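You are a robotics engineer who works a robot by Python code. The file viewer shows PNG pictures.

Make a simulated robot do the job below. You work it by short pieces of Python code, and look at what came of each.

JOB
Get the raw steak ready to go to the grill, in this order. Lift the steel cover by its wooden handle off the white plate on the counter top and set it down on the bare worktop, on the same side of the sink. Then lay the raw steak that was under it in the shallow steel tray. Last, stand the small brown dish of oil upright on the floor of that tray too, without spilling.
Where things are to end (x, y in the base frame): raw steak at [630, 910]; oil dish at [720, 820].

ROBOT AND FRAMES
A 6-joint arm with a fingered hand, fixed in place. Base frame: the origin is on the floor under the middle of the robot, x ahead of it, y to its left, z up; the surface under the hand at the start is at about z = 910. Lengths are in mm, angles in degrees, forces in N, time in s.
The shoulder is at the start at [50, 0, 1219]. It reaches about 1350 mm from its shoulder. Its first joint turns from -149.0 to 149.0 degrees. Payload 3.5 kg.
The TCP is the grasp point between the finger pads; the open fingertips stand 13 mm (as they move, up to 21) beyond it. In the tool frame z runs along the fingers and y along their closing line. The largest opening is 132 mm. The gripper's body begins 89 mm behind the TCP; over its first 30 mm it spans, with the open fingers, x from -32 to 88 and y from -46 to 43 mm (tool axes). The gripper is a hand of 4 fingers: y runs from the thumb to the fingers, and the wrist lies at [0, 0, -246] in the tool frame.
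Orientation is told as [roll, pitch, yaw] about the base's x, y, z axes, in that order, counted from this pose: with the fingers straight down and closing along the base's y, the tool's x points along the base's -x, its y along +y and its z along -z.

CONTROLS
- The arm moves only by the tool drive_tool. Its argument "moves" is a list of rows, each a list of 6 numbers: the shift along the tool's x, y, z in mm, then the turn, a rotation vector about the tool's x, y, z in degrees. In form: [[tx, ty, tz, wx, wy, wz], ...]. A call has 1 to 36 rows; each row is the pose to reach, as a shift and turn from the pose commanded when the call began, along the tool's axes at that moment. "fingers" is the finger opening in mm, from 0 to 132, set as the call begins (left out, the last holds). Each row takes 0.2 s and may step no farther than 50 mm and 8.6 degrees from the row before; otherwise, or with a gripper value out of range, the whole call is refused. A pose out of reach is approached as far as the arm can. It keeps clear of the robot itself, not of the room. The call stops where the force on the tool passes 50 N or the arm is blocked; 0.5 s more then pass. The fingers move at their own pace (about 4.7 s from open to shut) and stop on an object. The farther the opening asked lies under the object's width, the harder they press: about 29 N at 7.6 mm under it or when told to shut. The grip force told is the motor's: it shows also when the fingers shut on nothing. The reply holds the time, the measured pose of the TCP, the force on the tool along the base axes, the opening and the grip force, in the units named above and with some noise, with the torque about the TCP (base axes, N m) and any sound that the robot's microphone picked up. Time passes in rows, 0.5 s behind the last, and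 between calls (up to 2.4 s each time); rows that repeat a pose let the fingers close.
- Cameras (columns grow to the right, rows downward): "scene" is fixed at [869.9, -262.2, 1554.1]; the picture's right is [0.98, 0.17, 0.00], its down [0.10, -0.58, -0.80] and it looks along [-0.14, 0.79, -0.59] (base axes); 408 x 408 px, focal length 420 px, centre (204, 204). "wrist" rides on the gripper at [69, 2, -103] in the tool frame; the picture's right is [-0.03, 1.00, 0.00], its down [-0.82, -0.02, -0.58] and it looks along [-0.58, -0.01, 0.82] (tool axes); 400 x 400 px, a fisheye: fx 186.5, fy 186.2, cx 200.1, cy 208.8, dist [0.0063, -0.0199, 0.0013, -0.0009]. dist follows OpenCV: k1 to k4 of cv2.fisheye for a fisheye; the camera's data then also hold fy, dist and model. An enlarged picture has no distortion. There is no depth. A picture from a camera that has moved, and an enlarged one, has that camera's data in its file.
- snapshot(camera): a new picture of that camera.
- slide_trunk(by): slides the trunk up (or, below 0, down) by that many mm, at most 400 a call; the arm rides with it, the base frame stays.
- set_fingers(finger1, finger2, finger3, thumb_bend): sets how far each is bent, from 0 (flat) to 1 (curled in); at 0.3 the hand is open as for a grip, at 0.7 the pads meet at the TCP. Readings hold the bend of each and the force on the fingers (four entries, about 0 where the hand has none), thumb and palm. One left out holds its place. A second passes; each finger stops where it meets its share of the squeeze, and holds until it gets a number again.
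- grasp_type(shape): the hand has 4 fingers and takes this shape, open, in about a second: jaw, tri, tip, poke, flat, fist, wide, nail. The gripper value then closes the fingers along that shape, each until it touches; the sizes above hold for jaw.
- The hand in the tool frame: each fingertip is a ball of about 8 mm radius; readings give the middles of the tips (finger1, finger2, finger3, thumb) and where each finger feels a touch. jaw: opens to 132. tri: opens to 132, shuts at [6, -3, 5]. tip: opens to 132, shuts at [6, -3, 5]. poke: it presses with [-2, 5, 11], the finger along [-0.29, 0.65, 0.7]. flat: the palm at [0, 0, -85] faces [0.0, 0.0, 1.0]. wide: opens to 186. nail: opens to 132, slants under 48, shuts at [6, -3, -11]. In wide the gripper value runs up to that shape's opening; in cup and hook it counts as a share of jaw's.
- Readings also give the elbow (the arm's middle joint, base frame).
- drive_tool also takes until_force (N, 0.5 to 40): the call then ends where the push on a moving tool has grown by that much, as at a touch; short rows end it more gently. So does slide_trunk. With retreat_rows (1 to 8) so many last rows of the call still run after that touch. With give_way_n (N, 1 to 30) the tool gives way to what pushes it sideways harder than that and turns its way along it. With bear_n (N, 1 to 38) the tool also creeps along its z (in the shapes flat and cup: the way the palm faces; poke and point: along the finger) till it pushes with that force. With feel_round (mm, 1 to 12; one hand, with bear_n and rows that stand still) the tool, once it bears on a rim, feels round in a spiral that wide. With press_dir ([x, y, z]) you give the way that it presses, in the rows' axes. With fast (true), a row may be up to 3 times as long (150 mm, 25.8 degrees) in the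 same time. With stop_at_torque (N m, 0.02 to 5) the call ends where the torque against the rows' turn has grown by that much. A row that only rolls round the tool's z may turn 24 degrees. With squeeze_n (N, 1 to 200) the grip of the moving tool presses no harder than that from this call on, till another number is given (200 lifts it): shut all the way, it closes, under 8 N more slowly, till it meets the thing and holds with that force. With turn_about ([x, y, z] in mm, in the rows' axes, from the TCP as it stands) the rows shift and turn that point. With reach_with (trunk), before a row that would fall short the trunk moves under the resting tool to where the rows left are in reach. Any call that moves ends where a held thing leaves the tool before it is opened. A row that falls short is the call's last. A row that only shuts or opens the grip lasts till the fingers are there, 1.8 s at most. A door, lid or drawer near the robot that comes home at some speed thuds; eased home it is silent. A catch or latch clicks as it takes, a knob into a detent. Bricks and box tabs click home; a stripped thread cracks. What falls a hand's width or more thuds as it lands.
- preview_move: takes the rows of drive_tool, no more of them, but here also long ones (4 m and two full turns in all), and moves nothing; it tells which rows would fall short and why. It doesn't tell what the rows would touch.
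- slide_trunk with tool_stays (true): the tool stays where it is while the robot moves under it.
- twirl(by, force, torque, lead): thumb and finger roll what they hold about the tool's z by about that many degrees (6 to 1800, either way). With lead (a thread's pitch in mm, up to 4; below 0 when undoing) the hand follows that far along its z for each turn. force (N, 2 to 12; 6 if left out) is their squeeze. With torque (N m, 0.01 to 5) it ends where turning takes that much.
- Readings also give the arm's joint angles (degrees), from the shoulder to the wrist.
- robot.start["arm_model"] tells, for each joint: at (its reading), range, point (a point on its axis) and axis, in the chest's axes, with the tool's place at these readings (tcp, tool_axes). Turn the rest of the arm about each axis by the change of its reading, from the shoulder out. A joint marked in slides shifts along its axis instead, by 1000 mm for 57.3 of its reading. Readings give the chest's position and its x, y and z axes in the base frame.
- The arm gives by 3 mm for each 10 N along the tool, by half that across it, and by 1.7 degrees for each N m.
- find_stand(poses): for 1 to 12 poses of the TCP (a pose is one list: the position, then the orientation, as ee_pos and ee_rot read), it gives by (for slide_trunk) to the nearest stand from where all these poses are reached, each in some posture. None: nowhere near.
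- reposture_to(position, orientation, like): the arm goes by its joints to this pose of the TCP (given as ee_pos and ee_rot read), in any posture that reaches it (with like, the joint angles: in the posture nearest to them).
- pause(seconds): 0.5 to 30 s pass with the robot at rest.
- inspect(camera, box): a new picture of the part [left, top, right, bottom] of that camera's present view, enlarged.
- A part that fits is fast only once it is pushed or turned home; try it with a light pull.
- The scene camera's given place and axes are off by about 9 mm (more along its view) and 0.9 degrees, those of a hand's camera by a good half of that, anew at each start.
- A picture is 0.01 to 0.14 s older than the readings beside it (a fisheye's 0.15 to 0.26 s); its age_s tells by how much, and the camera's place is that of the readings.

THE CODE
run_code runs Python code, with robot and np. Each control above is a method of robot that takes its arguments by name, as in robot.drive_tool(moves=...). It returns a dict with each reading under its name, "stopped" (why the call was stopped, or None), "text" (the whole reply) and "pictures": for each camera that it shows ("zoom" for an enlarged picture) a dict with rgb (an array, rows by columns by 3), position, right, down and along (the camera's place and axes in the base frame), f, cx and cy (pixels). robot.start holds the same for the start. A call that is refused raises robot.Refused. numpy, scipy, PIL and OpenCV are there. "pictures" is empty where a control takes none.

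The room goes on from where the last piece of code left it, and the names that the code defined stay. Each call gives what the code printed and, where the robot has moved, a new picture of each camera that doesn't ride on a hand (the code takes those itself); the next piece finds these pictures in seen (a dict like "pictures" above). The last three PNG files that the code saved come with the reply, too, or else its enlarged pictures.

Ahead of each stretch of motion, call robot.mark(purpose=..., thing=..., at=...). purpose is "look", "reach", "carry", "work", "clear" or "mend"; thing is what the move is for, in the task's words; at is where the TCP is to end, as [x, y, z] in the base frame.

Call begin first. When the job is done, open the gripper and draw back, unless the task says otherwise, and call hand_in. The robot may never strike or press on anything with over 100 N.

Request:
begin()

```text
The code runs in /workdir/runs/start0.
clock: 0.0
ee_pos: [953.8, 142.4, 973.2]
ee_rot: [0.0, 0.0, -0.1]
wrist_force: [0.6, -0.5, 0.2]
ft_torque: [-0.01, 0.0, 0.02]
opening: 132.0
finger_force: 0.0
shape: jaw
bend: [0.3, 0.3, 0.3, 0.3]
finger forces: [0.1, 0.0, 0.0, 0.0, 0.1, 0.0]
fingertips: [[17.3, 74.3, 4.8], [-17.2, 74.6, 4.9], [-17.6, -74.5, 5.4], [17.7, -74.0, 5.6]]
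joint angles: [-9.0, 0.0, 11.5, 13.4, 0.0, -90.0, -81.0]
elbow: [855.4, 128.1, 1221.0]
trunk travel left (down, up): [-884.0, 86.0]
chest position: [0.3, 0.4, 1219.3]
chest axes: [[1.0, 0.0, 0.0], [0.0, 1.0, 0.0], [0.0, 0.0, 1.0]]
at 0 s; pictures: scene
```

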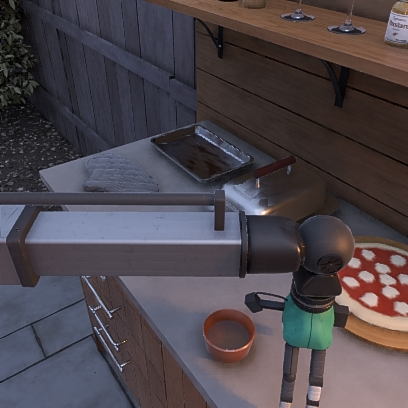

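```python
import json
from PIL import Image
s=robot.start
for k,v in s.items():
    if k not in('pictures','text'): print(k, v)
for k,p in s['pictures'].items():
    print(k,{a:b for a,b in p.items() if a!='rgb'})
print([m for m in dir(robot) if not m.startswith('_')])
r=robot.snapshot(camera='wrist')
p=r['pictures']['wrist']; print({a:b for a,b in p.items() if a!='rgb'})
W0=p
Image.fromarray(p['rgb']).resize((1000,1000),Image.BICUBIC).save('w0.png')
r=robot.inspect(camera='scene',box=[0,0,408,408])
p=r['pictures']['zoom']; print(p['rgb'].shape,{a:b for a,b in p.items() if a!='rgb'})
Image.fromarray(p['rgb']).resize((1000,1000),Image.BICUBIC).save('s0.png')
```

```text
stopped None
clock 0.0
ee_pos [953.8, 142.4, 973.2]
ee_rot [0.0, 0.0, -0.1]
wrist_force [0.6, -0.5, 0.2]
ft_torque [-0.01, 0.0, 0.02]
opening 132.0
finger_force 0.0
shape jaw
bend [0.3, 0.3, 0.3, 0.3]
finger forces [0.1, 0.0, 0.0, 0.0, 0.1, 0.0]
fingertips [[17.3, 74.3, 4.8], [-17.2, 74.6, 4.9], [-17.6, -74.5, 5.4], [17.7, -74.0, 5.6]]
joint angles [-9.0, 0.0, 11.5, 13.4, 0.0, -90.0, -81.0]
elbow [855.4, 128.1, 1221.0]
trunk travel left (down, up) [-884.0, 86.0]
chest position [0.3, 0.4, 1219.3]
chest axes [[1.0, 0.0, 0.0], [0.0, 1.0, 0.0], [0.0, 0.0, 1.0]]
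arm_model {'at': [-9.03, 0.01, 11.53, 13.41, 0.0, -90.0, -80.97], 'range': [[-147.0, 147.0], [0.0, 0.0], [0.0, 18.0], [0.0, 18.0], [-164.0, 164.0], [-115.0, 115.0], [-172.0, 172.0]], 'point': [[50.0, 0.0, -110.0], [50.0, 0.0, 0.0], [604.3, 88.1, 0.0], [855.2, 128.0, 0.0], [855.2, 128.0, 0.0], [953.9, 143.6, 0.0], [953.9, 143.6, -65.0]], 'axis': [[0.0, 0.0, -1.0], [0.0, 0.0, 0.0], [0.9876, 0.1569, 0.0], [0.9876, 0.1569, 0.0], [0.9876, 0.1569, 0.0], [0.1569, -0.9876, 0.0], [0.0, -0.0001, -1.0]], 'slides': [False, False, True, True, False, False, False], 'tcp': [953.9, 143.6, -246.3], 'tool_axes': [[-1.0, 0.0001, 0.0], [0.0001, 1.0, -0.0001], [0.0, -0.0001, -1.0]]}
scene {'position': array([ 869.9, -262.2, 1554.1]), 'right': array([0.9849, 0.1731, 0.    ]), 'down': array([ 0.1028, -0.5847, -0.8047]), 'along': array([-0.1393,  0.7926, -0.5936]), 'f': 419.8, 'cx': 204.0, 'cy': 204.0, 'age_s': 0.112}
wrist {'position': array([ 885.5,  145. , 1076.3]), 'right': array([ 0.0258,  0.9997, -0.0029]), 'down': array([ 0.8159, -0.0194,  0.5779]), 'along': array([ 0.5776, -0.0172, -0.8161]), 'f': 186.5, 'cx': 200.1, 'cy': 208.8, 'fy': 186.2, 'dist': array([ 0.0063, -0.0199,  0.0013, -0.0009]), 'model': 'fisheye', 'age_s': 0.193}
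['Refused', 'start']
{'position': array([ 885.5,  145. , 1076.3]), 'right': array([ 0.0258,  0.9997, -0.0029]), 'down': array([ 0.8159, -0.0194,  0.5779]), 'along': array([ 0.5776, -0.0172, -0.8161]), 'f': 186.5, 'cx': 200.1, 'cy': 208.8, 'fy': 186.2, 'dist': array([ 0.0063, -0.0199,  0.0013, -0.0009]), 'model': 'fisheye', 'age_s': 0.193}
(408, 408, 3) {'position': array([ 869.9, -262.2, 1554.1]), 'right': array([0.9849, 0.1731, 0.    ]), 'down': array([ 0.1028, -0.5847, -0.8047]), 'along': array([-0.1393,  0.7926, -0.5936]), 'f': 419.8, 'cx': 204.0, 'cy': 204.0, 'age_s': 0.112}
at 0 s; pictures: w0.png, s0.png
```

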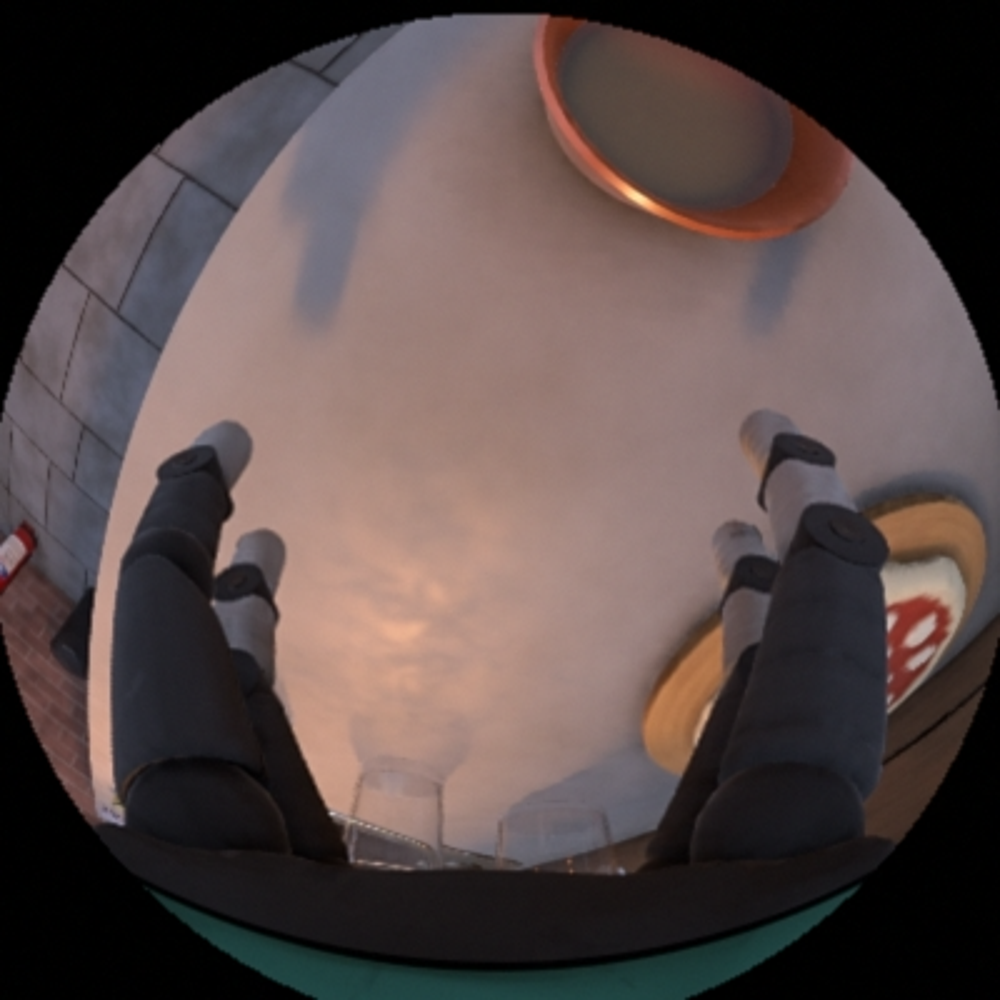

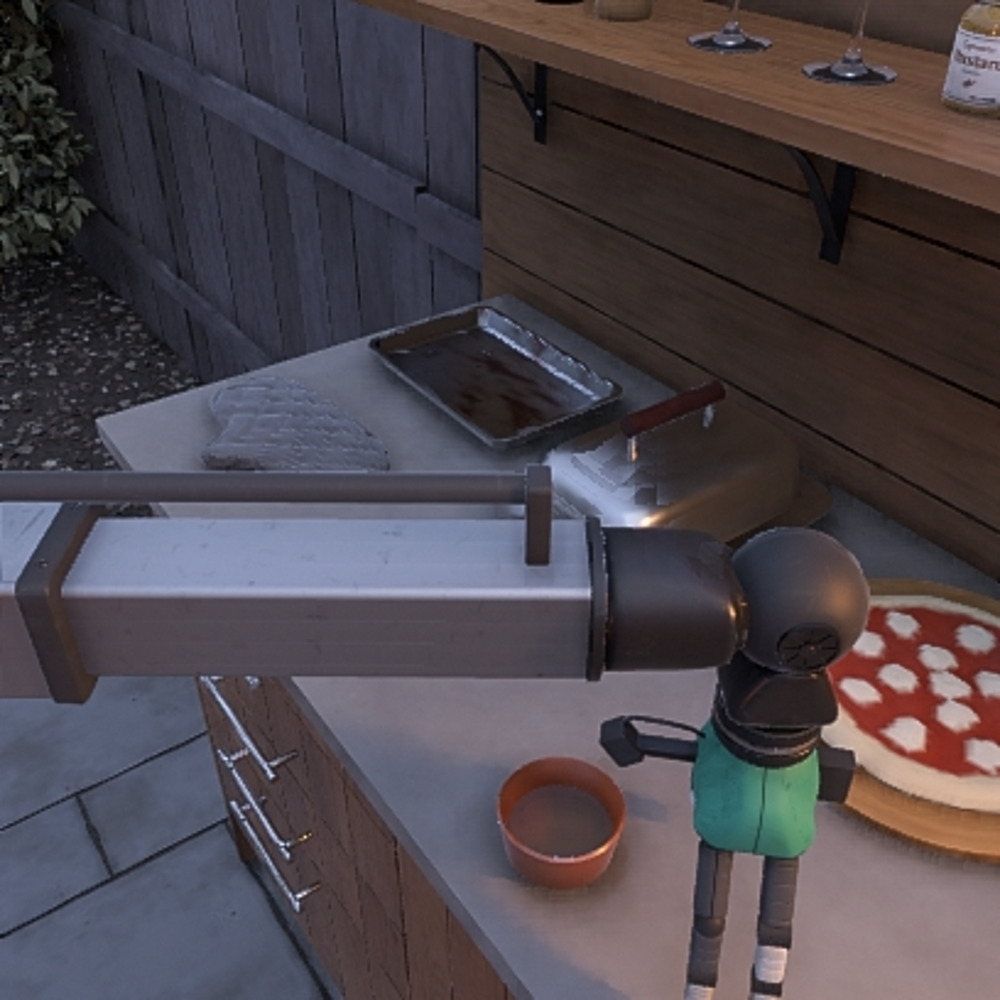

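```python
import cv2
from scipy.spatial.transform import Rotation as Ro
from PIL import ImageDraw
def ray(p,u,v):
    if p.get('model')=='fisheye':
        K=np.array([[p['f'],0,p['cx']],[0,p['fy'],p['cy']],[0,0,1.]])
        x=(u-p['cx'])/p['f']; y=(v-p['cy'])/p['fy']; td=np.hypot(x,y); k=p['dist']; t=td
        for i in range(30):
            f=t*(1+k[0]*t**2+k[1]*t**4+k[2]*t**6+k[3]*t**8)-td
            t-=f/(1+3*k[0]*t**2+5*k[1]*t**4+7*k[2]*t**6+9*k[3]*t**8)
        d=np.array([np.sin(t)*x/max(td,1e-9),np.sin(t)*y/max(td,1e-9),np.cos(t)])
    else:
        d=np.array([(u-p['cx'])/p['f'],(v-p['cy'])/p['f'],1.])
    d=d[0]*np.array(p['right'])+d[1]*np.array(p['down'])+d[2]*np.array(p['along'])
    return d/np.linalg.norm(d)
def hit(p,u,v,z):
    d=ray(p,u,v); o=np.array(p['position']); return o+d*(z-o[2])/d[2]
def proj(p,X):
    d=np.array(X,float)-np.array(p['position']); x,y,z=d@p['right'],d@p['down'],d@p['along']
    if p.get('model')=='fisheye':
        r=np.hypot(x,y); t=np.arctan2(r,z); k=p['dist']; td=t*(1+k[0]*t**2+k[1]*t**4+k[2]*t**6+k[3]*t**8)
        return np.array([p['cx']+p['f']*td*x/r,p['cy']+p['fy']*td*y/r]).T
    return np.array([p['cx']+p['f']*x/z,p['cy']+p['f']*y/z]).T
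def tri(obs):
    A=np.zeros((3,3));b=np.zeros(3)
    for p,u,v in obs:
        d=ray(p,u,v);M=np.eye(3)-np.outer(d,d);A+=M;b+=M@p['position']
    X=np.linalg.solve(A,b)
    return X,[round(float(np.linalg.norm(np.cross(X-p['position'],ray(p,u,v)))),1) for p,u,v in obs]
def big(p,n=1000):
    q=dict(p); s=n/p['rgb'].shape[1]
    q['rgb']=np.array(Image.fromarray(p['rgb']).resize((n,int(round(p['rgb'].shape[0]*s))),Image.BICUBIC))
    for k in('f','fy','cx','cy'):
        if k in q:q[k]=q[k]*s
    return q
def save(p,name,gam=1.0):
    Image.fromarray((255*(p['rgb']/255.)**gam).astype(np.uint8)).save(name)
def zoom(cam,box,name,gam=0.75):
    p=big(robot.inspect(camera=cam,box=box)['pictures']['zoom']); save(p,name,gam); return p
def snap(cam,name,gam=0.8):
    p=big(robot.snapshot(camera=cam)['pictures'][cam]); save(p,name,gam); return p
np.set_printoptions(precision=1,suppress=True)
S0=big(s['pictures']['scene']); W0=big(W0)
Zc=zoom('scene',[200,130,350,280],'zc.png')
Zt=zoom('scene',[140,100,270,230],'zt.png')
Zd=zoom('scene',[190,295,270,375],'zd.png')
for n,(u,v) in dict(c1=(97,420),c2=(505,294),e1=(290,678),e2=(530,998),wall=(1000,597),wall2=(830,483)).items(): print(n,hit(S0,u,v,910))
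```

```text
c1 [223.4 672.1 910. ]
c2 [ 638.9 1093.8  910. ]
e1 [586.4 314.5 910. ]
e2 [830.  75. 910.]
wall [1205.7  528.3  910. ]
wall2 [1064.   689.9  910. ]
at 0 s; pictures: zc.png, zt.png, zd.png
```

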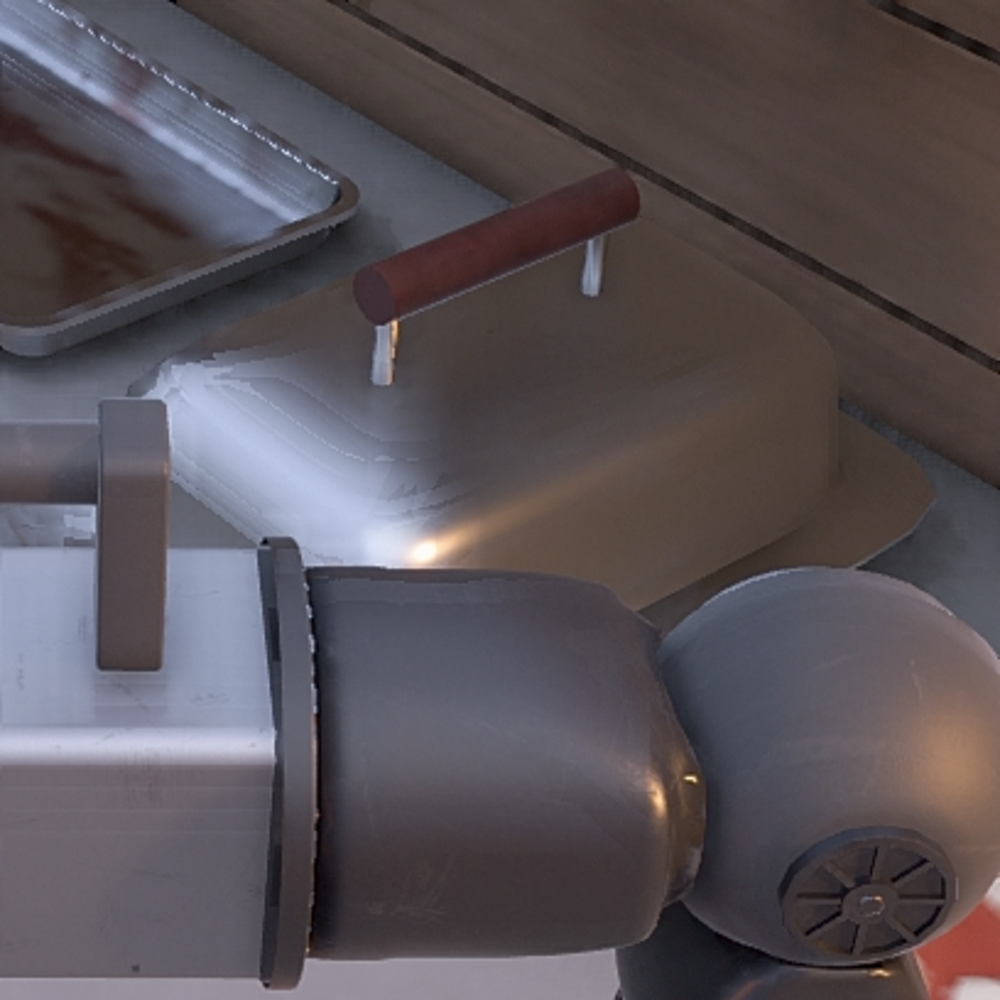

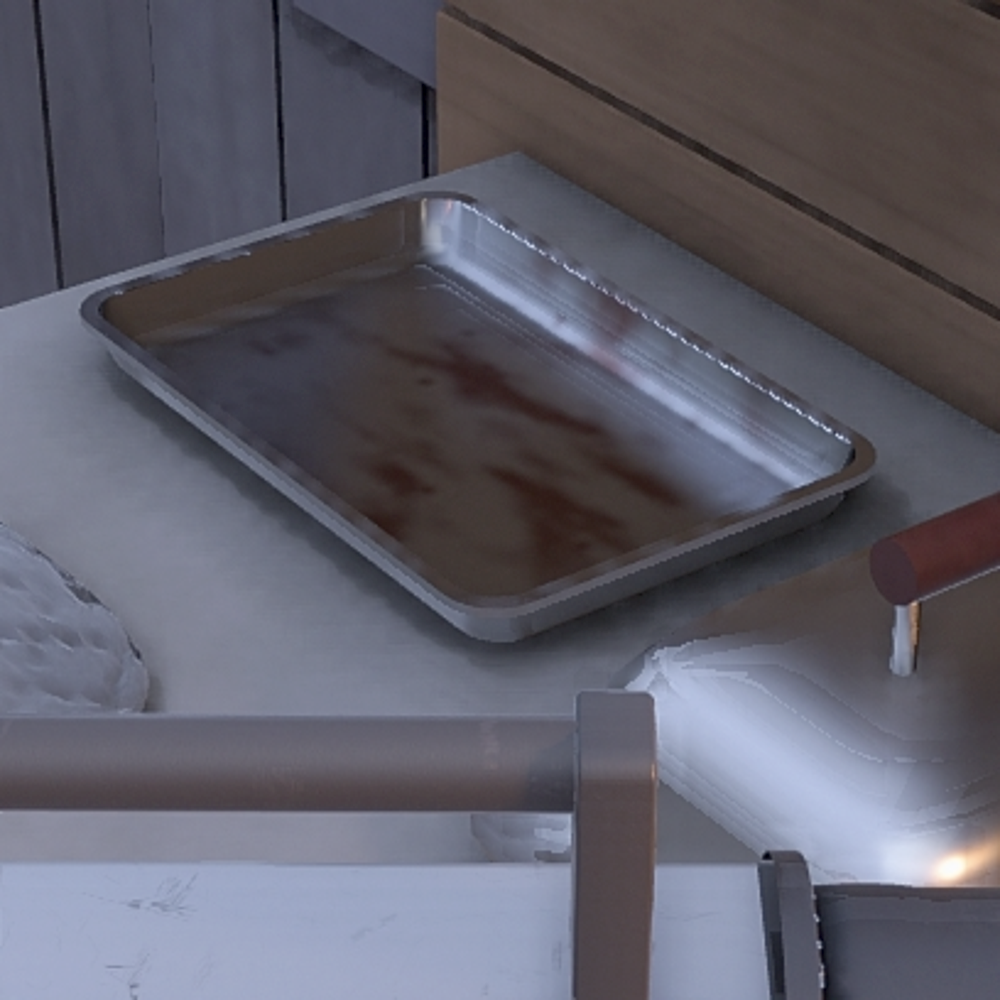

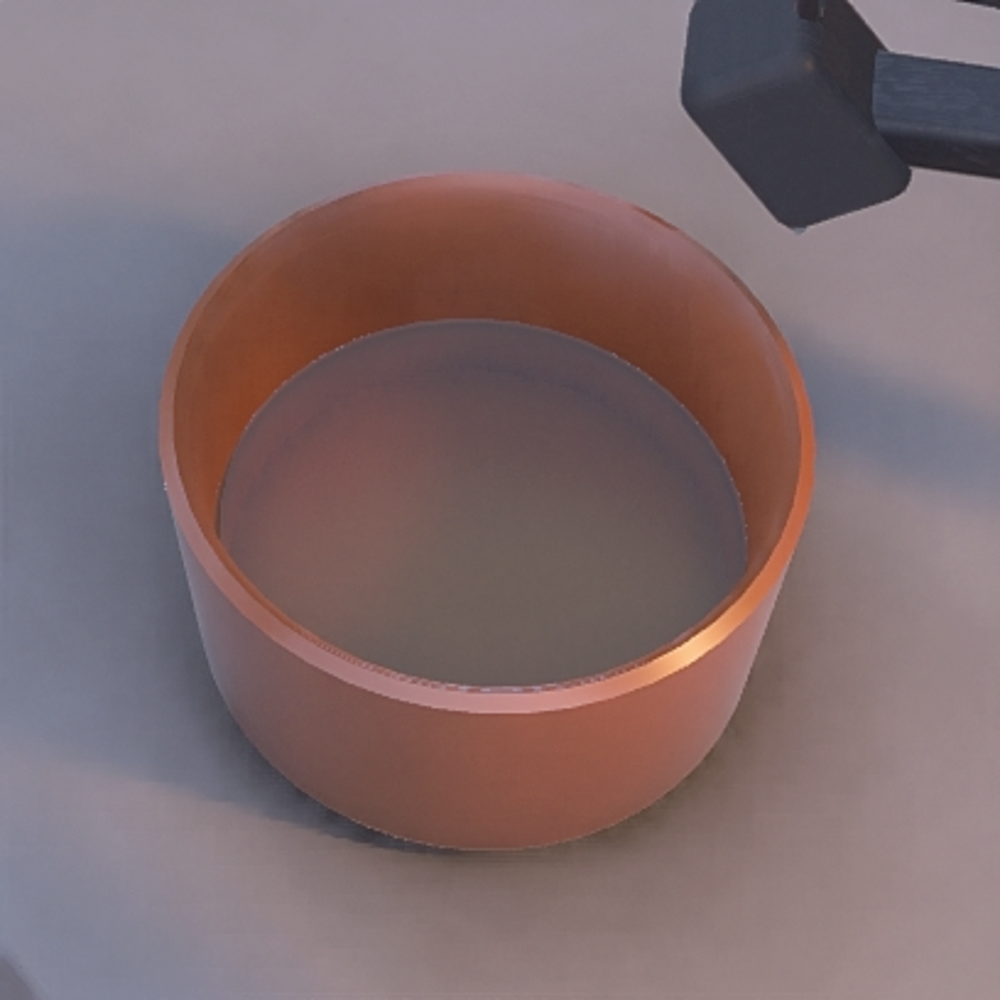

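```python
th=np.radians(45.4); N=np.array([np.cos(th),np.sin(th),0]); E=np.array([np.sin(th),-np.cos(th),0])
def ab(X): X=np.array(X); return np.array([X@E,X@N,X[2]])
def xy(a,b,z): return a*E+b*N+np.array([0,0,z])
def hitb(p,u,v,b):
    d=ray(p,u,v);o=np.array(p['position']);return o+d*(b-o@N)/(d@N)
def topview(p,z,name,a0=-350,a1=900,b0=550,b1=1300,sc=1.0,gam=0.75,step=100):
    A,B=np.meshgrid(np.arange(a0,a1,1/sc),np.arange(b1,b0,-1/sc))
    X=A[...,None]*E+B[...,None]*N+np.array([0,0,z])
    uv=proj(p,X.reshape(-1,3)).reshape(A.shape+(2,)).astype(np.float32)-0.5
    im=cv2.remap(p['rgb'],uv[...,0],uv[...,1],cv2.INTER_LINEAR)
    im=Image.fromarray((255*(im/255.)**gam).astype(np.uint8));d=ImageDraw.Draw(im,'RGBA')
    for a in range(int(np.ceil(a0/step)*step),a1,step):
        d.line([((a-a0)*sc,0),((a-a0)*sc,im.size[1])],fill=(255,255,0,70));d.text(((a-a0)*sc+2,2),str(a),fill='yellow')
    for b in range(int(np.ceil(b0/step)*step),b1,step):
        d.line([(0,(b1-b)*sc),(im.size[0],(b1-b)*sc)],fill=(255,255,0,70));d.text((2,(b1-b)*sc+2),str(b),fill='yellow')
    im.save(name)
topview(S0,910,'top.png')
topview(W0,910,'topw.png',a0=300,a1=1400)
Zs=zoom('scene',[170,0,408,238],'zs.png',0.6)
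for n,(u,v) in dict(br1=(830,262),br2=(540,142),wallL=(483,250)).items(): print(n,ab(hitb(S0,u,v,1230)))
for b in (950,1000,1030,1060): print(b,ab(hitb(S0,1000,212,b)),ab(hitb(S0,480,43,b)))
for z in (1000,1020,1040,1060): print(z,ab(hit(Zc,373,295,z)),ab(hit(Zc,620,195,z)))
for u,v in [(80,310),(440,190),(877,455),(495,615)]: print(ab(hit(Zt,u,v,935)))
print(ab([630,910,0]),ab([720,820,0]),ab(s['ee_pos']))
```

```text
br1 [ 223.  1230.  1147.4]
br2 [-241.7 1230.  1145.1]
wallL [-372.  1230.   956.4]
950 [ 524.1  950.  1352.1] [  35.1  950.  1348.3]
1000 [ 497.5 1000.  1332.9] [ -37.9 1000.  1328.7]
1030 [ 481.6 1030.  1321.3] [ -81.8 1030.  1317. ]
1060 [ 465.7 1060.  1309.8] [-125.6 1060.  1305.3]
1000 [ 165.  1035.2 1000. ] [ 165.8 1161.7 1000. ]
1020 [ 188.1 1013.1 1020. ] [ 188.8 1135.1 1020. ]
1040 [ 211.1  991.1 1040. ] [ 211.9 1108.4 1040. ]
1060 [ 234.2  969.  1060. ] [ 234.9 1081.8 1060. ]
[-251.1  968.6  935. ]
[-257.1 1150.8  935. ]
[  25.  1156.3  935. ]
[ 31.2 974.7 935. ]
[-190.4 1090.3    0. ] [ -63.1 1089.4    0. ] [579.1 771.1 973.2]
at 0 s; pictures: top.png, topw.png, zs.png
```

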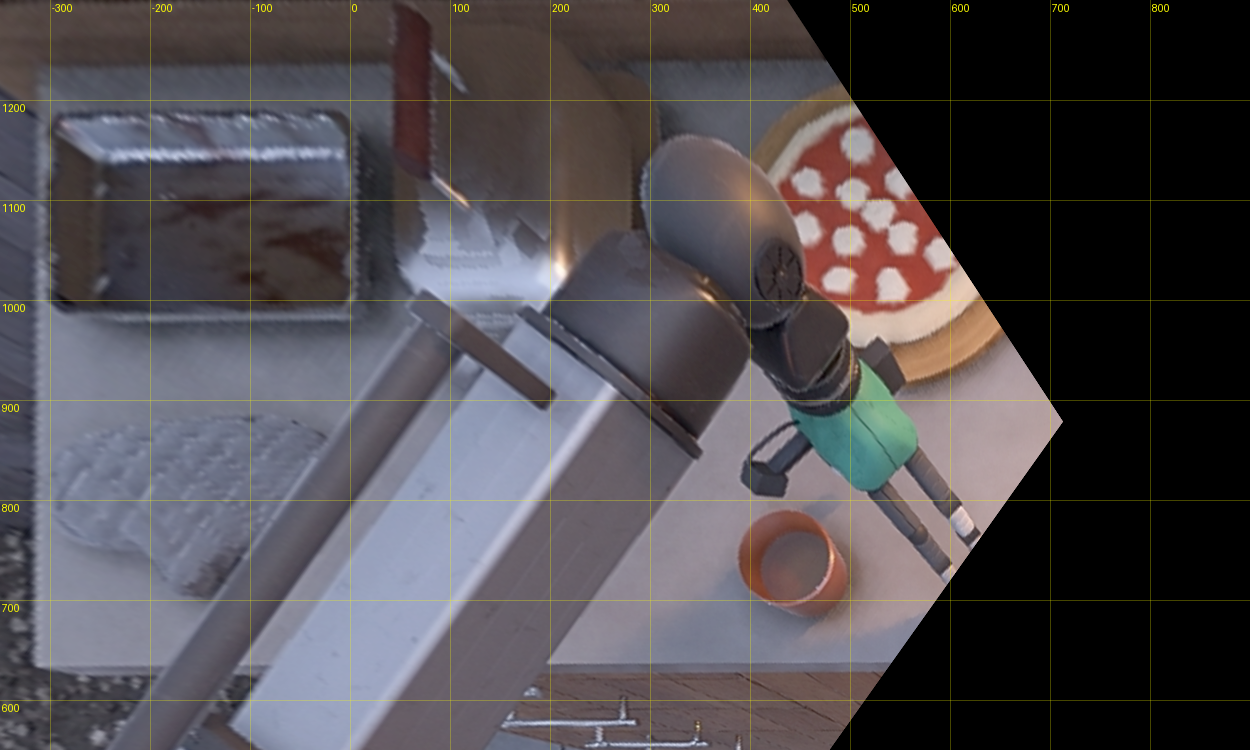

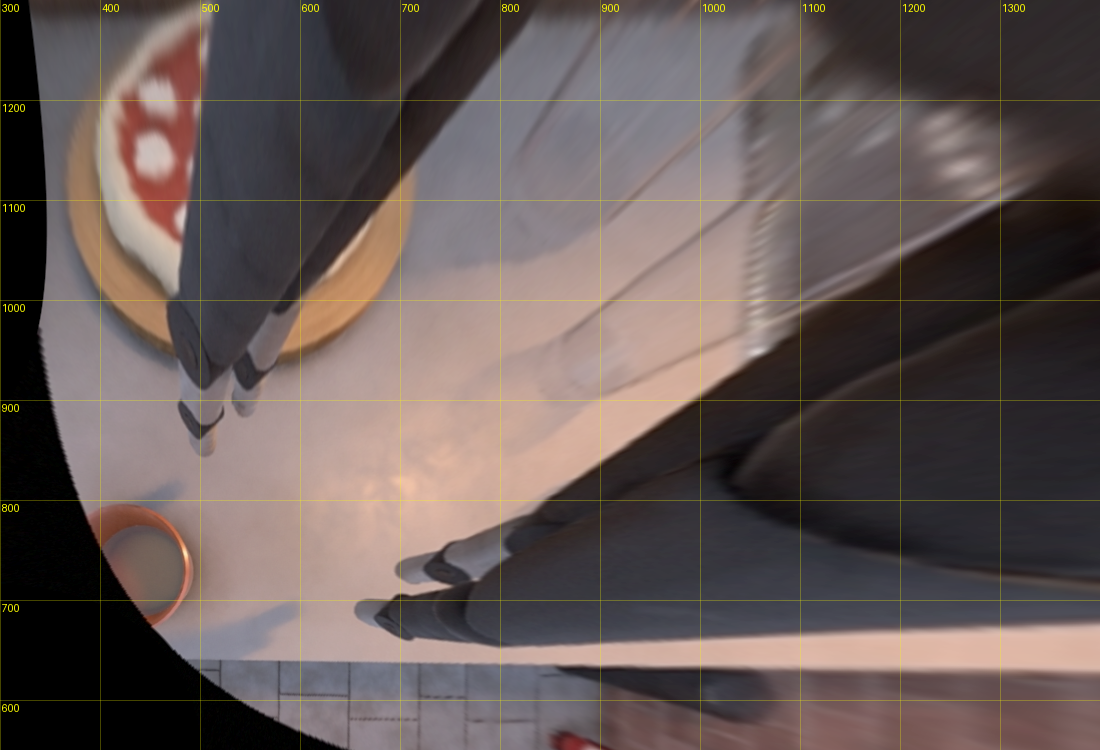

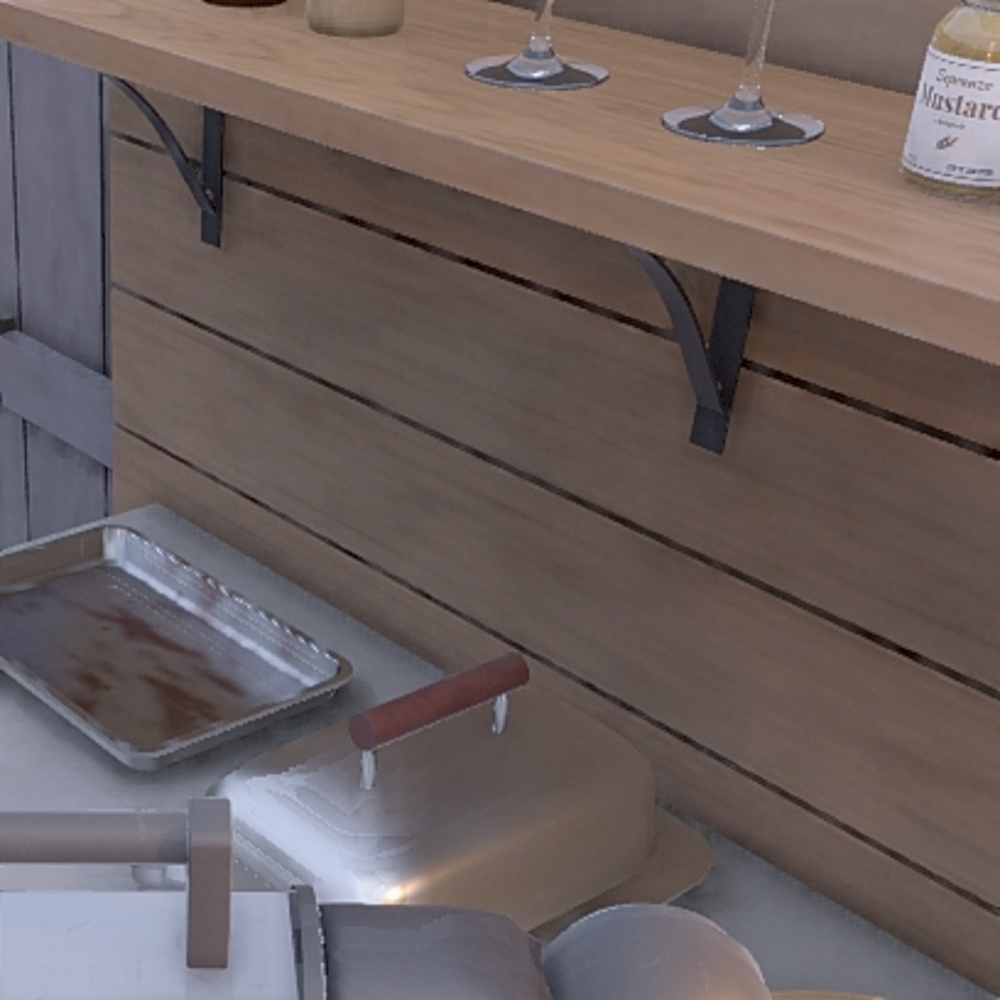

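```python
for u,v in [(330,0),(920,95)]: print('back',ab(hitb(Zs,u,v,1237)))
zt=ab(hitb(Zs,920,95,1237))[2]
for u,v in [(0,8),(1000,305)]: print('front top',ab(hit(Zs,u,v,zt)))
bf=ab(hit(Zs,1000,305,zt))[1]
print('front bottom',ab(hitb(Zs,1000,365,bf)))
R0=np.diag([-1.,1,-1])
def Rof(rpy): return Ro.from_euler('xyz',rpy,degrees=True).as_matrix()@R0
def rpy(R): return Ro.from_matrix(R@R0.T).as_euler('xyz',degrees=True)
def Rty(tilt,yaw): return Rof([0,-tilt,yaw])
cmd=[np.array(s['ee_pos'],float),Rof(s['ee_rot'])]
def rows_of(poses):
    return [list(map(float,np.r_[cmd[1].T@(P-cmd[0]),Ro.from_matrix(cmd[1].T@R).as_rotvec(degrees=True)])) for P,R in poses]
print(Rty(30,45.4)[:,2]*100)
for poses in ([(cmd[0]+[0,0,30],cmd[1]),(cmd[0]+[0,0,60],cmd[1]),(cmd[0]+[0,0,80],cmd[1]),(cmd[0]+[0,0,100],cmd[1])],
  [(xy(210,900,1085),Rty(30,45.4)),(xy(210,1050,1035),Rty(30,45.4)),(xy(210,1050,1088),Rty(30,45.4)),(xy(200,765,1088),Rty(30,-44.6)),(xy(200,765,1020),Rty(30,-44.6)),(xy(210,1050,930),Rty(0,45.4)),(xy(-190,1090,925),Rty(0,45.4))]):
    print(robot.preview_move(moves=rows_of(poses))['text'])
Zh=zoom('scene',[235,278,365,408],'zh.png')
```

```text
back [-132.5 1237.  1325.4]
back [ 295.1 1237.  1348.9]
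front top [-127.4  987.5 1348.9]
front top [ 488.  1006.7 1348.9]
front bottom [ 494.1 1006.7 1329.7]
[ 35.1  35.6 -86.6]
would fall short: row 1, 2, 3, 4 (row 1: the arm can't take that pose from this posture; short by 30.0 mm and 0.0 degrees; no clear posture reaches the last pose from here; with reach_with the robot looks for a place from which the rows are in reach)
fingertips at the last pose, as now bent (base frame): [[936.0, 218.0, 1068.0], [972.0, 218.0, 1068.0], [972.0, 70.0, 1068.0], [936.0, 70.0, 1068.0]]
would fall short: row 1, 2, 3, 4, 5, 6, 7 (row 1: the arm can't take that pose from this posture; short by 403.0 mm and 53.0 degrees; no clear posture reaches the last pose from here; with reach_with the robot looks for a place from which the rows are in reach)
fingertips at the last pose, as now bent (base frame): [[563.0, 949.0, 919.0], [589.0, 975.0, 919.0], [694.0, 871.0, 919.0], [669.0, 846.0, 919.0]]
at 0 s; pictures: scene, zh.png
```

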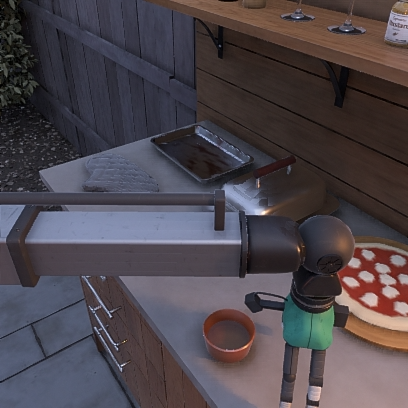

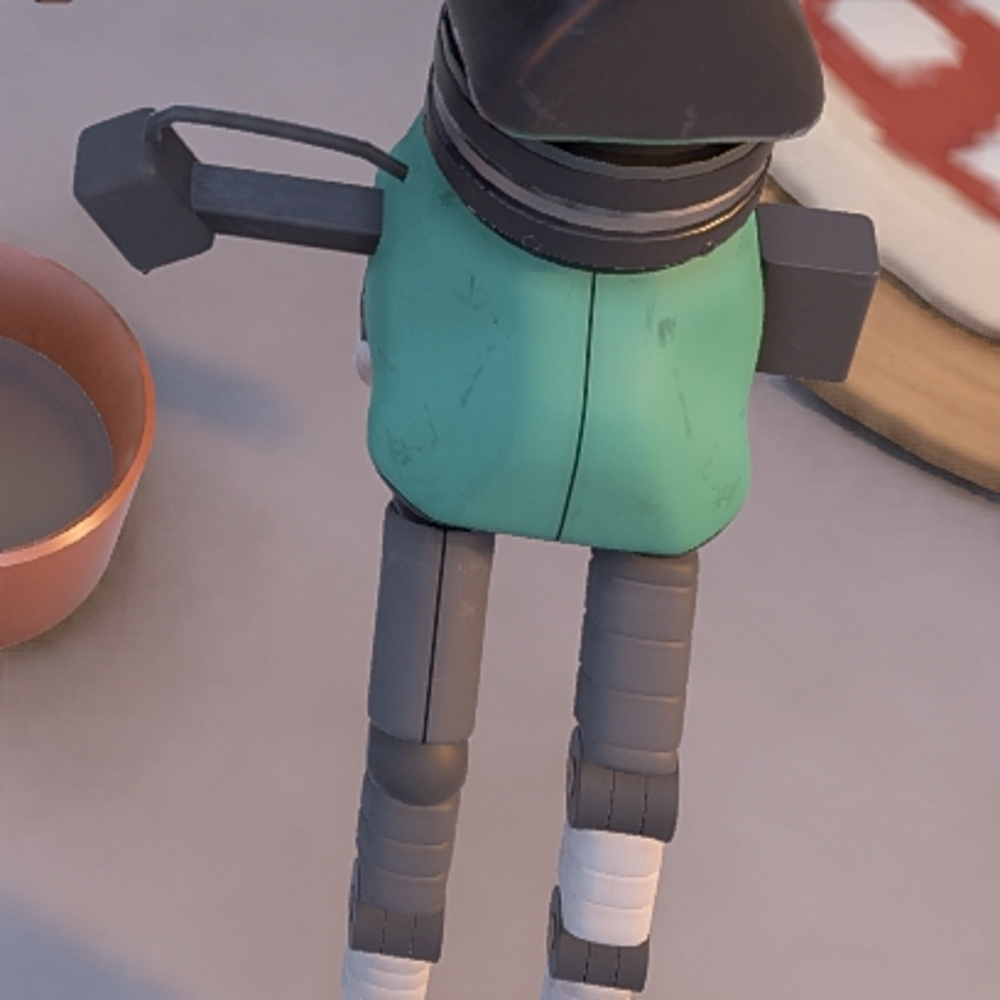

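```python
L=246.3
def tcp_from(a,b,R,wz): 
    return xy(a,b,wz+L*R[2,2])
def path(keys,wz,vmax=40,wmax=7,ease=True,nmin=2):
    # keys: list of (a,b,tilt,yaw); smooth curve through them at constant wrist height
    from scipy.interpolate import PchipInterpolator, CubicSpline
    K=np.array(keys,float)
    d=np.maximum(np.linalg.norm(np.diff(K[:,:2],axis=0),axis=1)/vmax,np.linalg.norm(np.diff(K[:,2:],axis=0),axis=1)/wmax)
    t=np.r_[0,np.cumsum(np.maximum(d,1e-3))]; f=PchipInterpolator(t,K)
    n=max(nmin,int(np.ceil(t[-1]*(1.35 if ease else 1))))
    u=np.arange(1,n+1)/n
    if ease:
        r=0.25; v=1/(1-r)
        u=np.where(u<r,v*u*u/(2*r),np.where(u>1-r,1-v*(1-u)**2/(2*r),v*(u-r/2)))
    out=[]
    for k in f(u*t[-1]):
        R=Rty(k[2],k[3]); out.append((tcp_from(k[0],k[1],R,wz),R))
    return out
wz=cmd[0][2]+L
for dz in (2,5,10,-5,-20): print(dz,robot.preview_move(moves=rows_of([(cmd[0]+[0,0,dz],cmd[1])]))['text'].split('\n')[0])
ps=path([(579,771,0,0),(210,900,30,45.4)],wz); print(len(ps))
print(robot.preview_move(moves=rows_of(ps))['text'])
ps2=path([(210,900,30,45.4),(200,765,30,-44.6)],wz); print(len(ps2))
print(robot.preview_move(moves=rows_of(ps+ps2))['text'])
ps2=path([(210,900,30,45.4),(200,765,30,135.4)],wz); print(len(ps2))
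print(robot.preview_move(moves=rows_of(ps+ps2))['text'])
for P,R in [(xy(210,1050,1035),Rty(30,45.4)),(xy(210,1050,930),Rty(0,45.4)),(xy(-190,1090,925),Rty(0,45.4)),(xy(455,720,940),Rty(0,0)),(xy(200,780,1020),Rty(30,45.4))]:
    print(robot.find_stand(poses=[list(map(float,np.r_[P,rpy(R)]))])['text'])
```

```text
2 every row is in reach
5 would fall short: row 1 (row 1: the arm can't take that pose from this posture; short by 5.0 mm and 0.0 degrees; no clear posture reaches the last pose from here; with reach_with the robot looks for a place from which the rows are in reach)
10 would fall short: row 1 (row 1: the arm can't take that pose from this posture; short by 10.0 mm and 0.0 degrees; no clear posture reaches the last pose from here; with reach_with the robot looks for a place from which the rows are in reach)
-5 would fall short: row 1 (row 1: the arm can't take that pose from this posture; short by 5.0 mm and 0.0 degrees; no clear posture reaches the last pose from here; with reach_with the robot looks for a place from which the rows are in reach)
-20 would fall short: row 1 (row 1: the arm can't take that pose from this posture; short by 20.0 mm and 0.0 degrees; no clear posture reaches the last pose from here; with reach_with the robot looks for a place from which the rows are in reach)
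14
every row is in reach
fingertips at the last pose, as now bent (base frame): [[719.0, 537.0, 992.0], [741.0, 559.0, 1010.0], [846.0, 455.0, 1010.0], [825.0, 433.0, 992.0]]
18
every row is in reach
fingertips at the last pose, as now bent (base frame): [[722.0, 467.0, 992.0], [744.0, 445.0, 1010.0], [640.0, 340.0, 1010.0], [618.0, 361.0, 992.0]]
18
would fall short: row 26, 27, 28, 29, 30, 31, 32 (row 26: joint 6 at its end (1 is at the shoulder); short by 7.0 mm and 5.0 degrees; another posture of the arm reaches the last pose; with reach_with the robot looks for a place from which the rows are in reach)
fingertips at the last pose, as now bent (base frame): [[637.0, 343.0, 992.0], [614.0, 365.0, 1010.0], [718.0, 471.0, 1010.0], [740.0, 449.0, 992.0]]
by: None
by: None
by: None
by: None
by: None
at 0 s; pictures: scene
```

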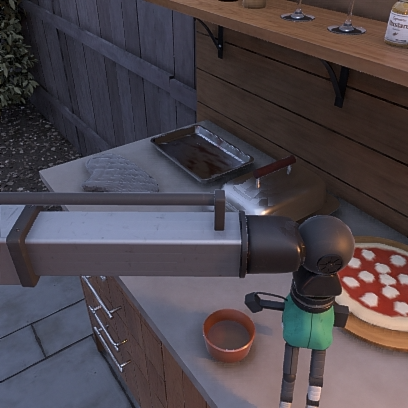

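```python
def rep(r):
    print('t',r['clock'],'stop',r['stopped'],'ab',ab(r['ee_pos']),'rot',r['ee_rot'],'F',r['wrist_force'],'T',r['ft_torque'],'open',r['opening'],'ff',r['finger_force'],r['finger forces'],'chest',r['chest position'][2],'j',r['joint angles'])
st=dict(key=[*ab(cmd[0])[:2],0,0],wz=cmd[0][2]+L)
def trunk(by,**k):
    global last
    r=robot.slide_trunk(by=float(by),**k); last=r
    st['wz']=r['chest position'][2]
    cmd[0]=cmd[0].copy(); cmd[0][2]=st['wz']+L*cmd[1][2,2]
    rep(r); return r
def go(keys,vmax=40,wmax=7,hold=0,nmin=2,**k):
    global last
    ps=path([st['key']]+list(keys),st['wz'],vmax,wmax,nmin=nmin); ps+= [ps[-1]]*hold
    rows=rows_of(ps)
    t=robot.preview_move(moves=rows)['text']
    if not t.startswith('every row'): print('NOT MOVED',t); raise RuntimeError('short')
    r=robot.drive_tool(moves=rows,**k); last=r
    cmd[0],cmd[1]=ps[-1]; st['key']=list(keys[-1]); rep(r)
    if r['stopped']: print(r['text']); raise RuntimeError('stopped')
    return r
def fl(X): return [round(float(x),1) for x in X]
robot.mark(purpose='reach',thing='wooden handle of the steel cover',at=fl(xy(210,1050,1040)))
r=trunk(78); print(r['text'])
r=go([(210,915,30,45.4)],fingers=70)
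W1=snap('wrist','w1.png'); S1=zoom('scene',[0,0,408,408],'s1.png')
Zc1=zoom('scene',[190,135,350,295],'zc1.png')
```

```text
t 1.5 stop None ab [ 579.3  772.2 1050.3] rot [0.0, 0.0, -0.1] F [-0.5, 0.2, -0.2] T [0.01, -0.01, -0.02] open 132.0 ff 0.1 [0.0, 0.0, 0.0, 0.0, 0.1, 0.0] chest 1296.7 j [-9.0, 0.0, 11.5, 13.4, 0.0, -90.0, -81.0]
clock: 1.5
ee_pos: [954.7, 143.1, 1050.3]
ee_rot: [0.0, 0.0, -0.1]
wrist_force: [-0.5, 0.2, -0.2]
ft_torque: [0.01, -0.01, -0.02]
opening: 132.0
finger_force: 0.1
shape: jaw
bend: [0.3, 0.3, 0.3, 0.3]
finger forces: [0.0, 0.0, 0.0, 0.0, 0.1, 0.0]
fingertips: [[17.3, 74.3, 4.8], [-17.2, 74.6, 4.9], [-17.6, -74.5, 5.4], [17.7, -74.0, 5.6]]
joint angles: [-9.0, 0.0, 11.5, 13.4, 0.0, -90.0, -81.0]
elbow: [857.2, 126.6, 1297.2]
trunk travel left (down, up): [-962.0, 8.0]
chest position: [-0.5, 0.2, 1296.7]
chest axes: [[1.0, 0.0, 0.0], [0.0, 1.0, 0.0], [0.0, 0.0, 1.0]]
t 4.6 stop None ab [ 209.7  915.3 1084.2] rot [-0.2, -30.1, 45.7] F [-0.2, 0.1, -0.6] T [0.03, 0.01, -0.01] open 69.5 ff 0.1 [0.1, 0.0, 0.0, 0.0, 0.0, 0.0] chest 1296.5 j [-32.5, 0.0, 7.6, 9.3, 7.4, -60.8, -105.2]
at 5 s; pictures: scene, w1.png, s1.png, zc1.png
```

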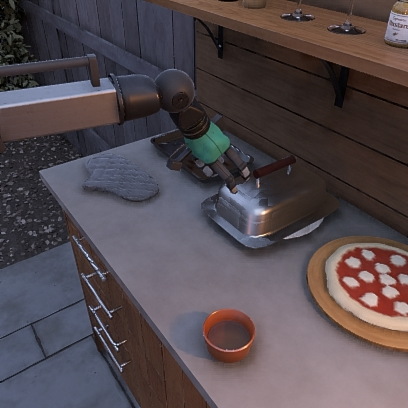

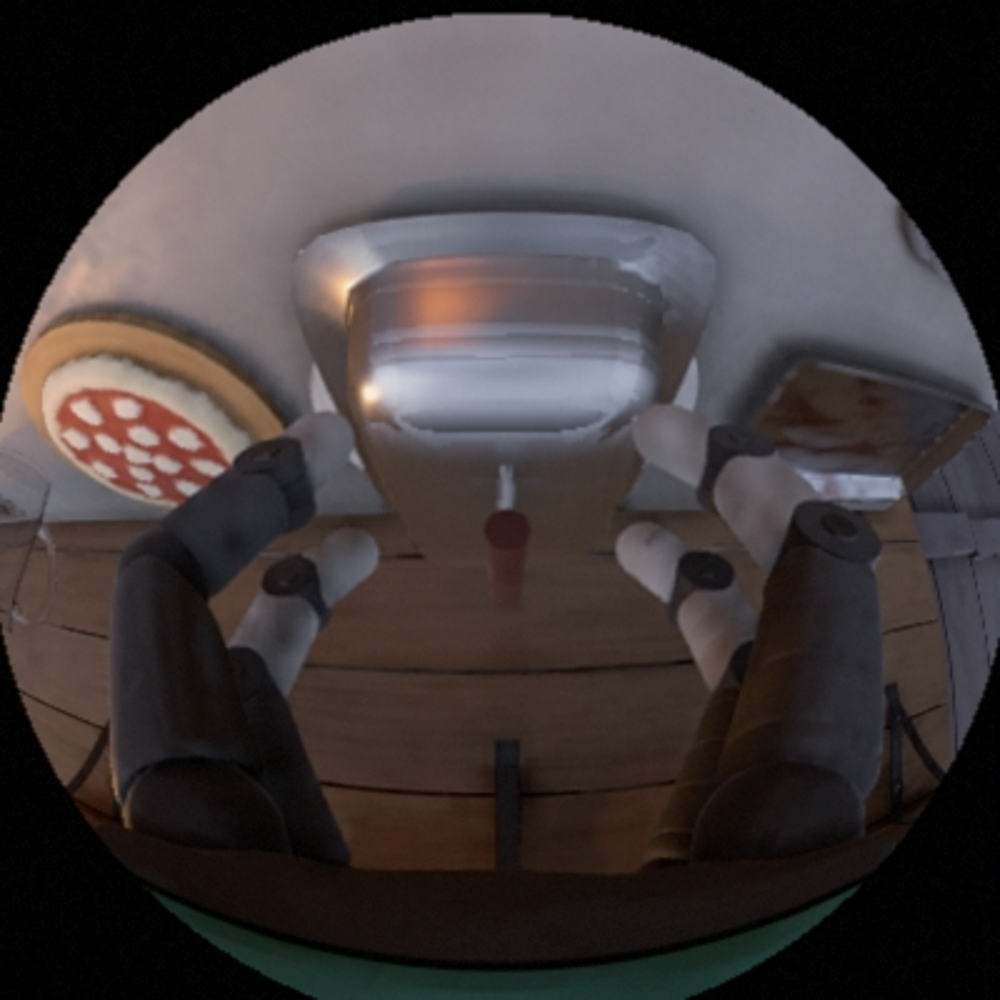

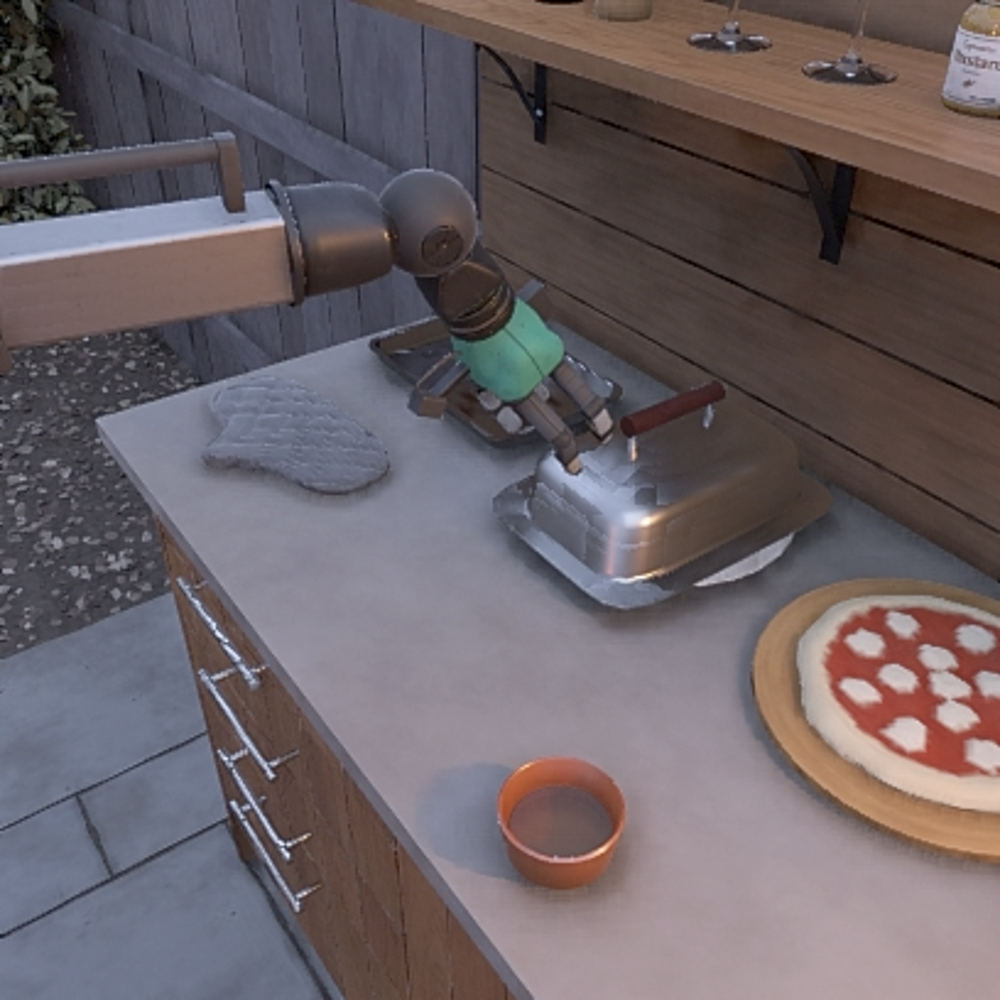

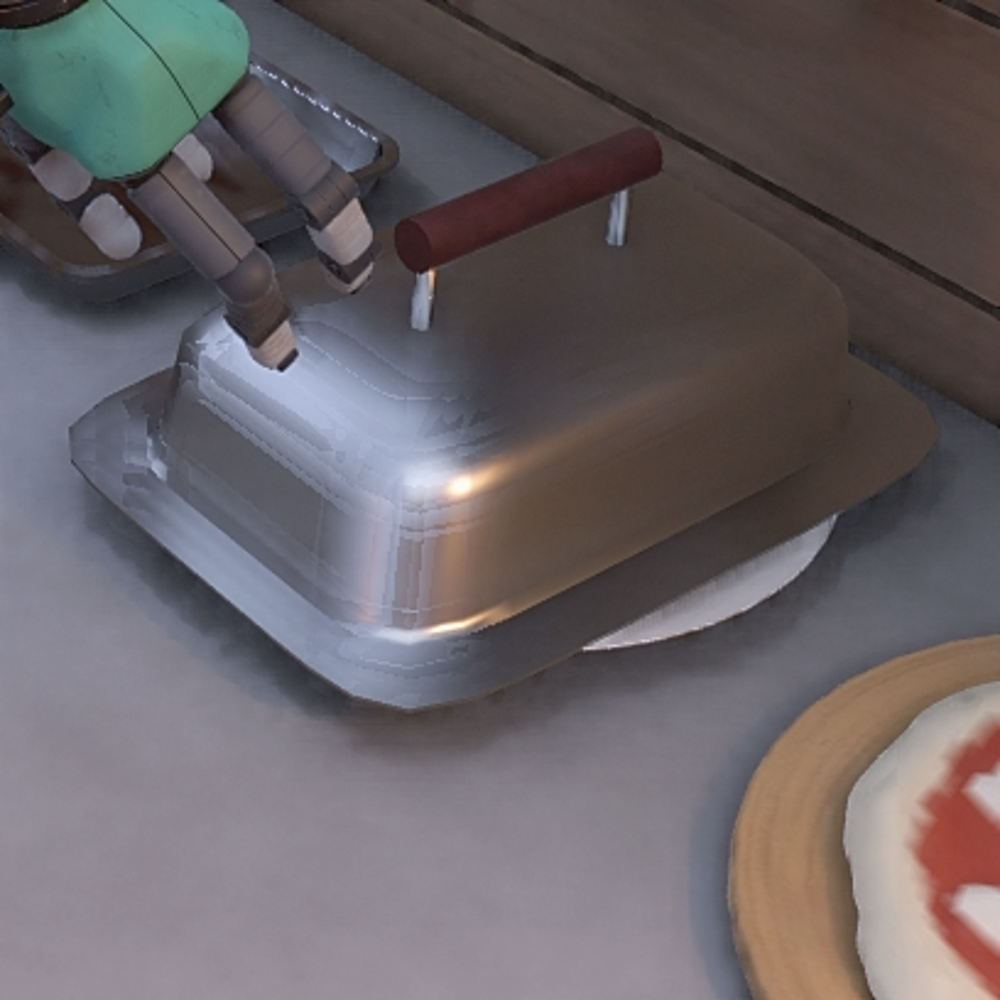

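```python
print(last['fingertips'],last['bend'])
for n,o in dict(near=[(Zc1,413,246),(W1,507,529)],post=[(Zc1,421,326),(W1,506,467)],far=[(Zc1,645,150),(W1,506,600)]).items():
    X,e=tri(o);print(n,ab(X),e)
P=np.array(last['ee_pos']);R=Rof(last['ee_rot'])
for t in last['fingertips']: print(ab(P+R@t),proj(Zc1,P+R@t),proj(W1,P+R@t))
print('wrist',proj(S1,P+R@[0,0,-246]), proj(S0,np.array(s['ee_pos'])+[0,0,246]))
topview(S1,928,'top.png',a0=-330,a1=700,b0=580,b1=1260)
topview(W1,928,'topw.png',a0=-330,a1=700,b0=580,b1=1260)
Zw=zoom('wrist',[150,160,255,265],'zw.png',0.6)
```

```text
[[18.1, 43.3, 4.6], [-17.7, 43.2, 4.9], [-18.0, -43.0, 4.7], [18.2, -42.7, 5.0]] [0.49, 0.49, 0.49, 0.49]
near [ 210.3  992.4 1047.1] [7.1, 7.1]
post [ 209.5 1002.5 1007.7] [7.4, 7.4]
far [ 212.1 1106.6 1049.6] [7.1, 7.1]
[ 166.5  901.8 1071. ] [143.9 194. ] [662.3 445. ]
[ 166.4  932.9 1088.7] [215.  124.6] [642.8 550.7]
[ 252.6  933.4 1089.3] [374.3 228. ] [361.4 557.7]
[ 252.5  902.2 1070.9] [298.7 303.9] [337.7 451.7]
wrist [435.6 201.5] [809.3 584.2]
at 5 s; pictures: top.png, topw.png, zw.png
```

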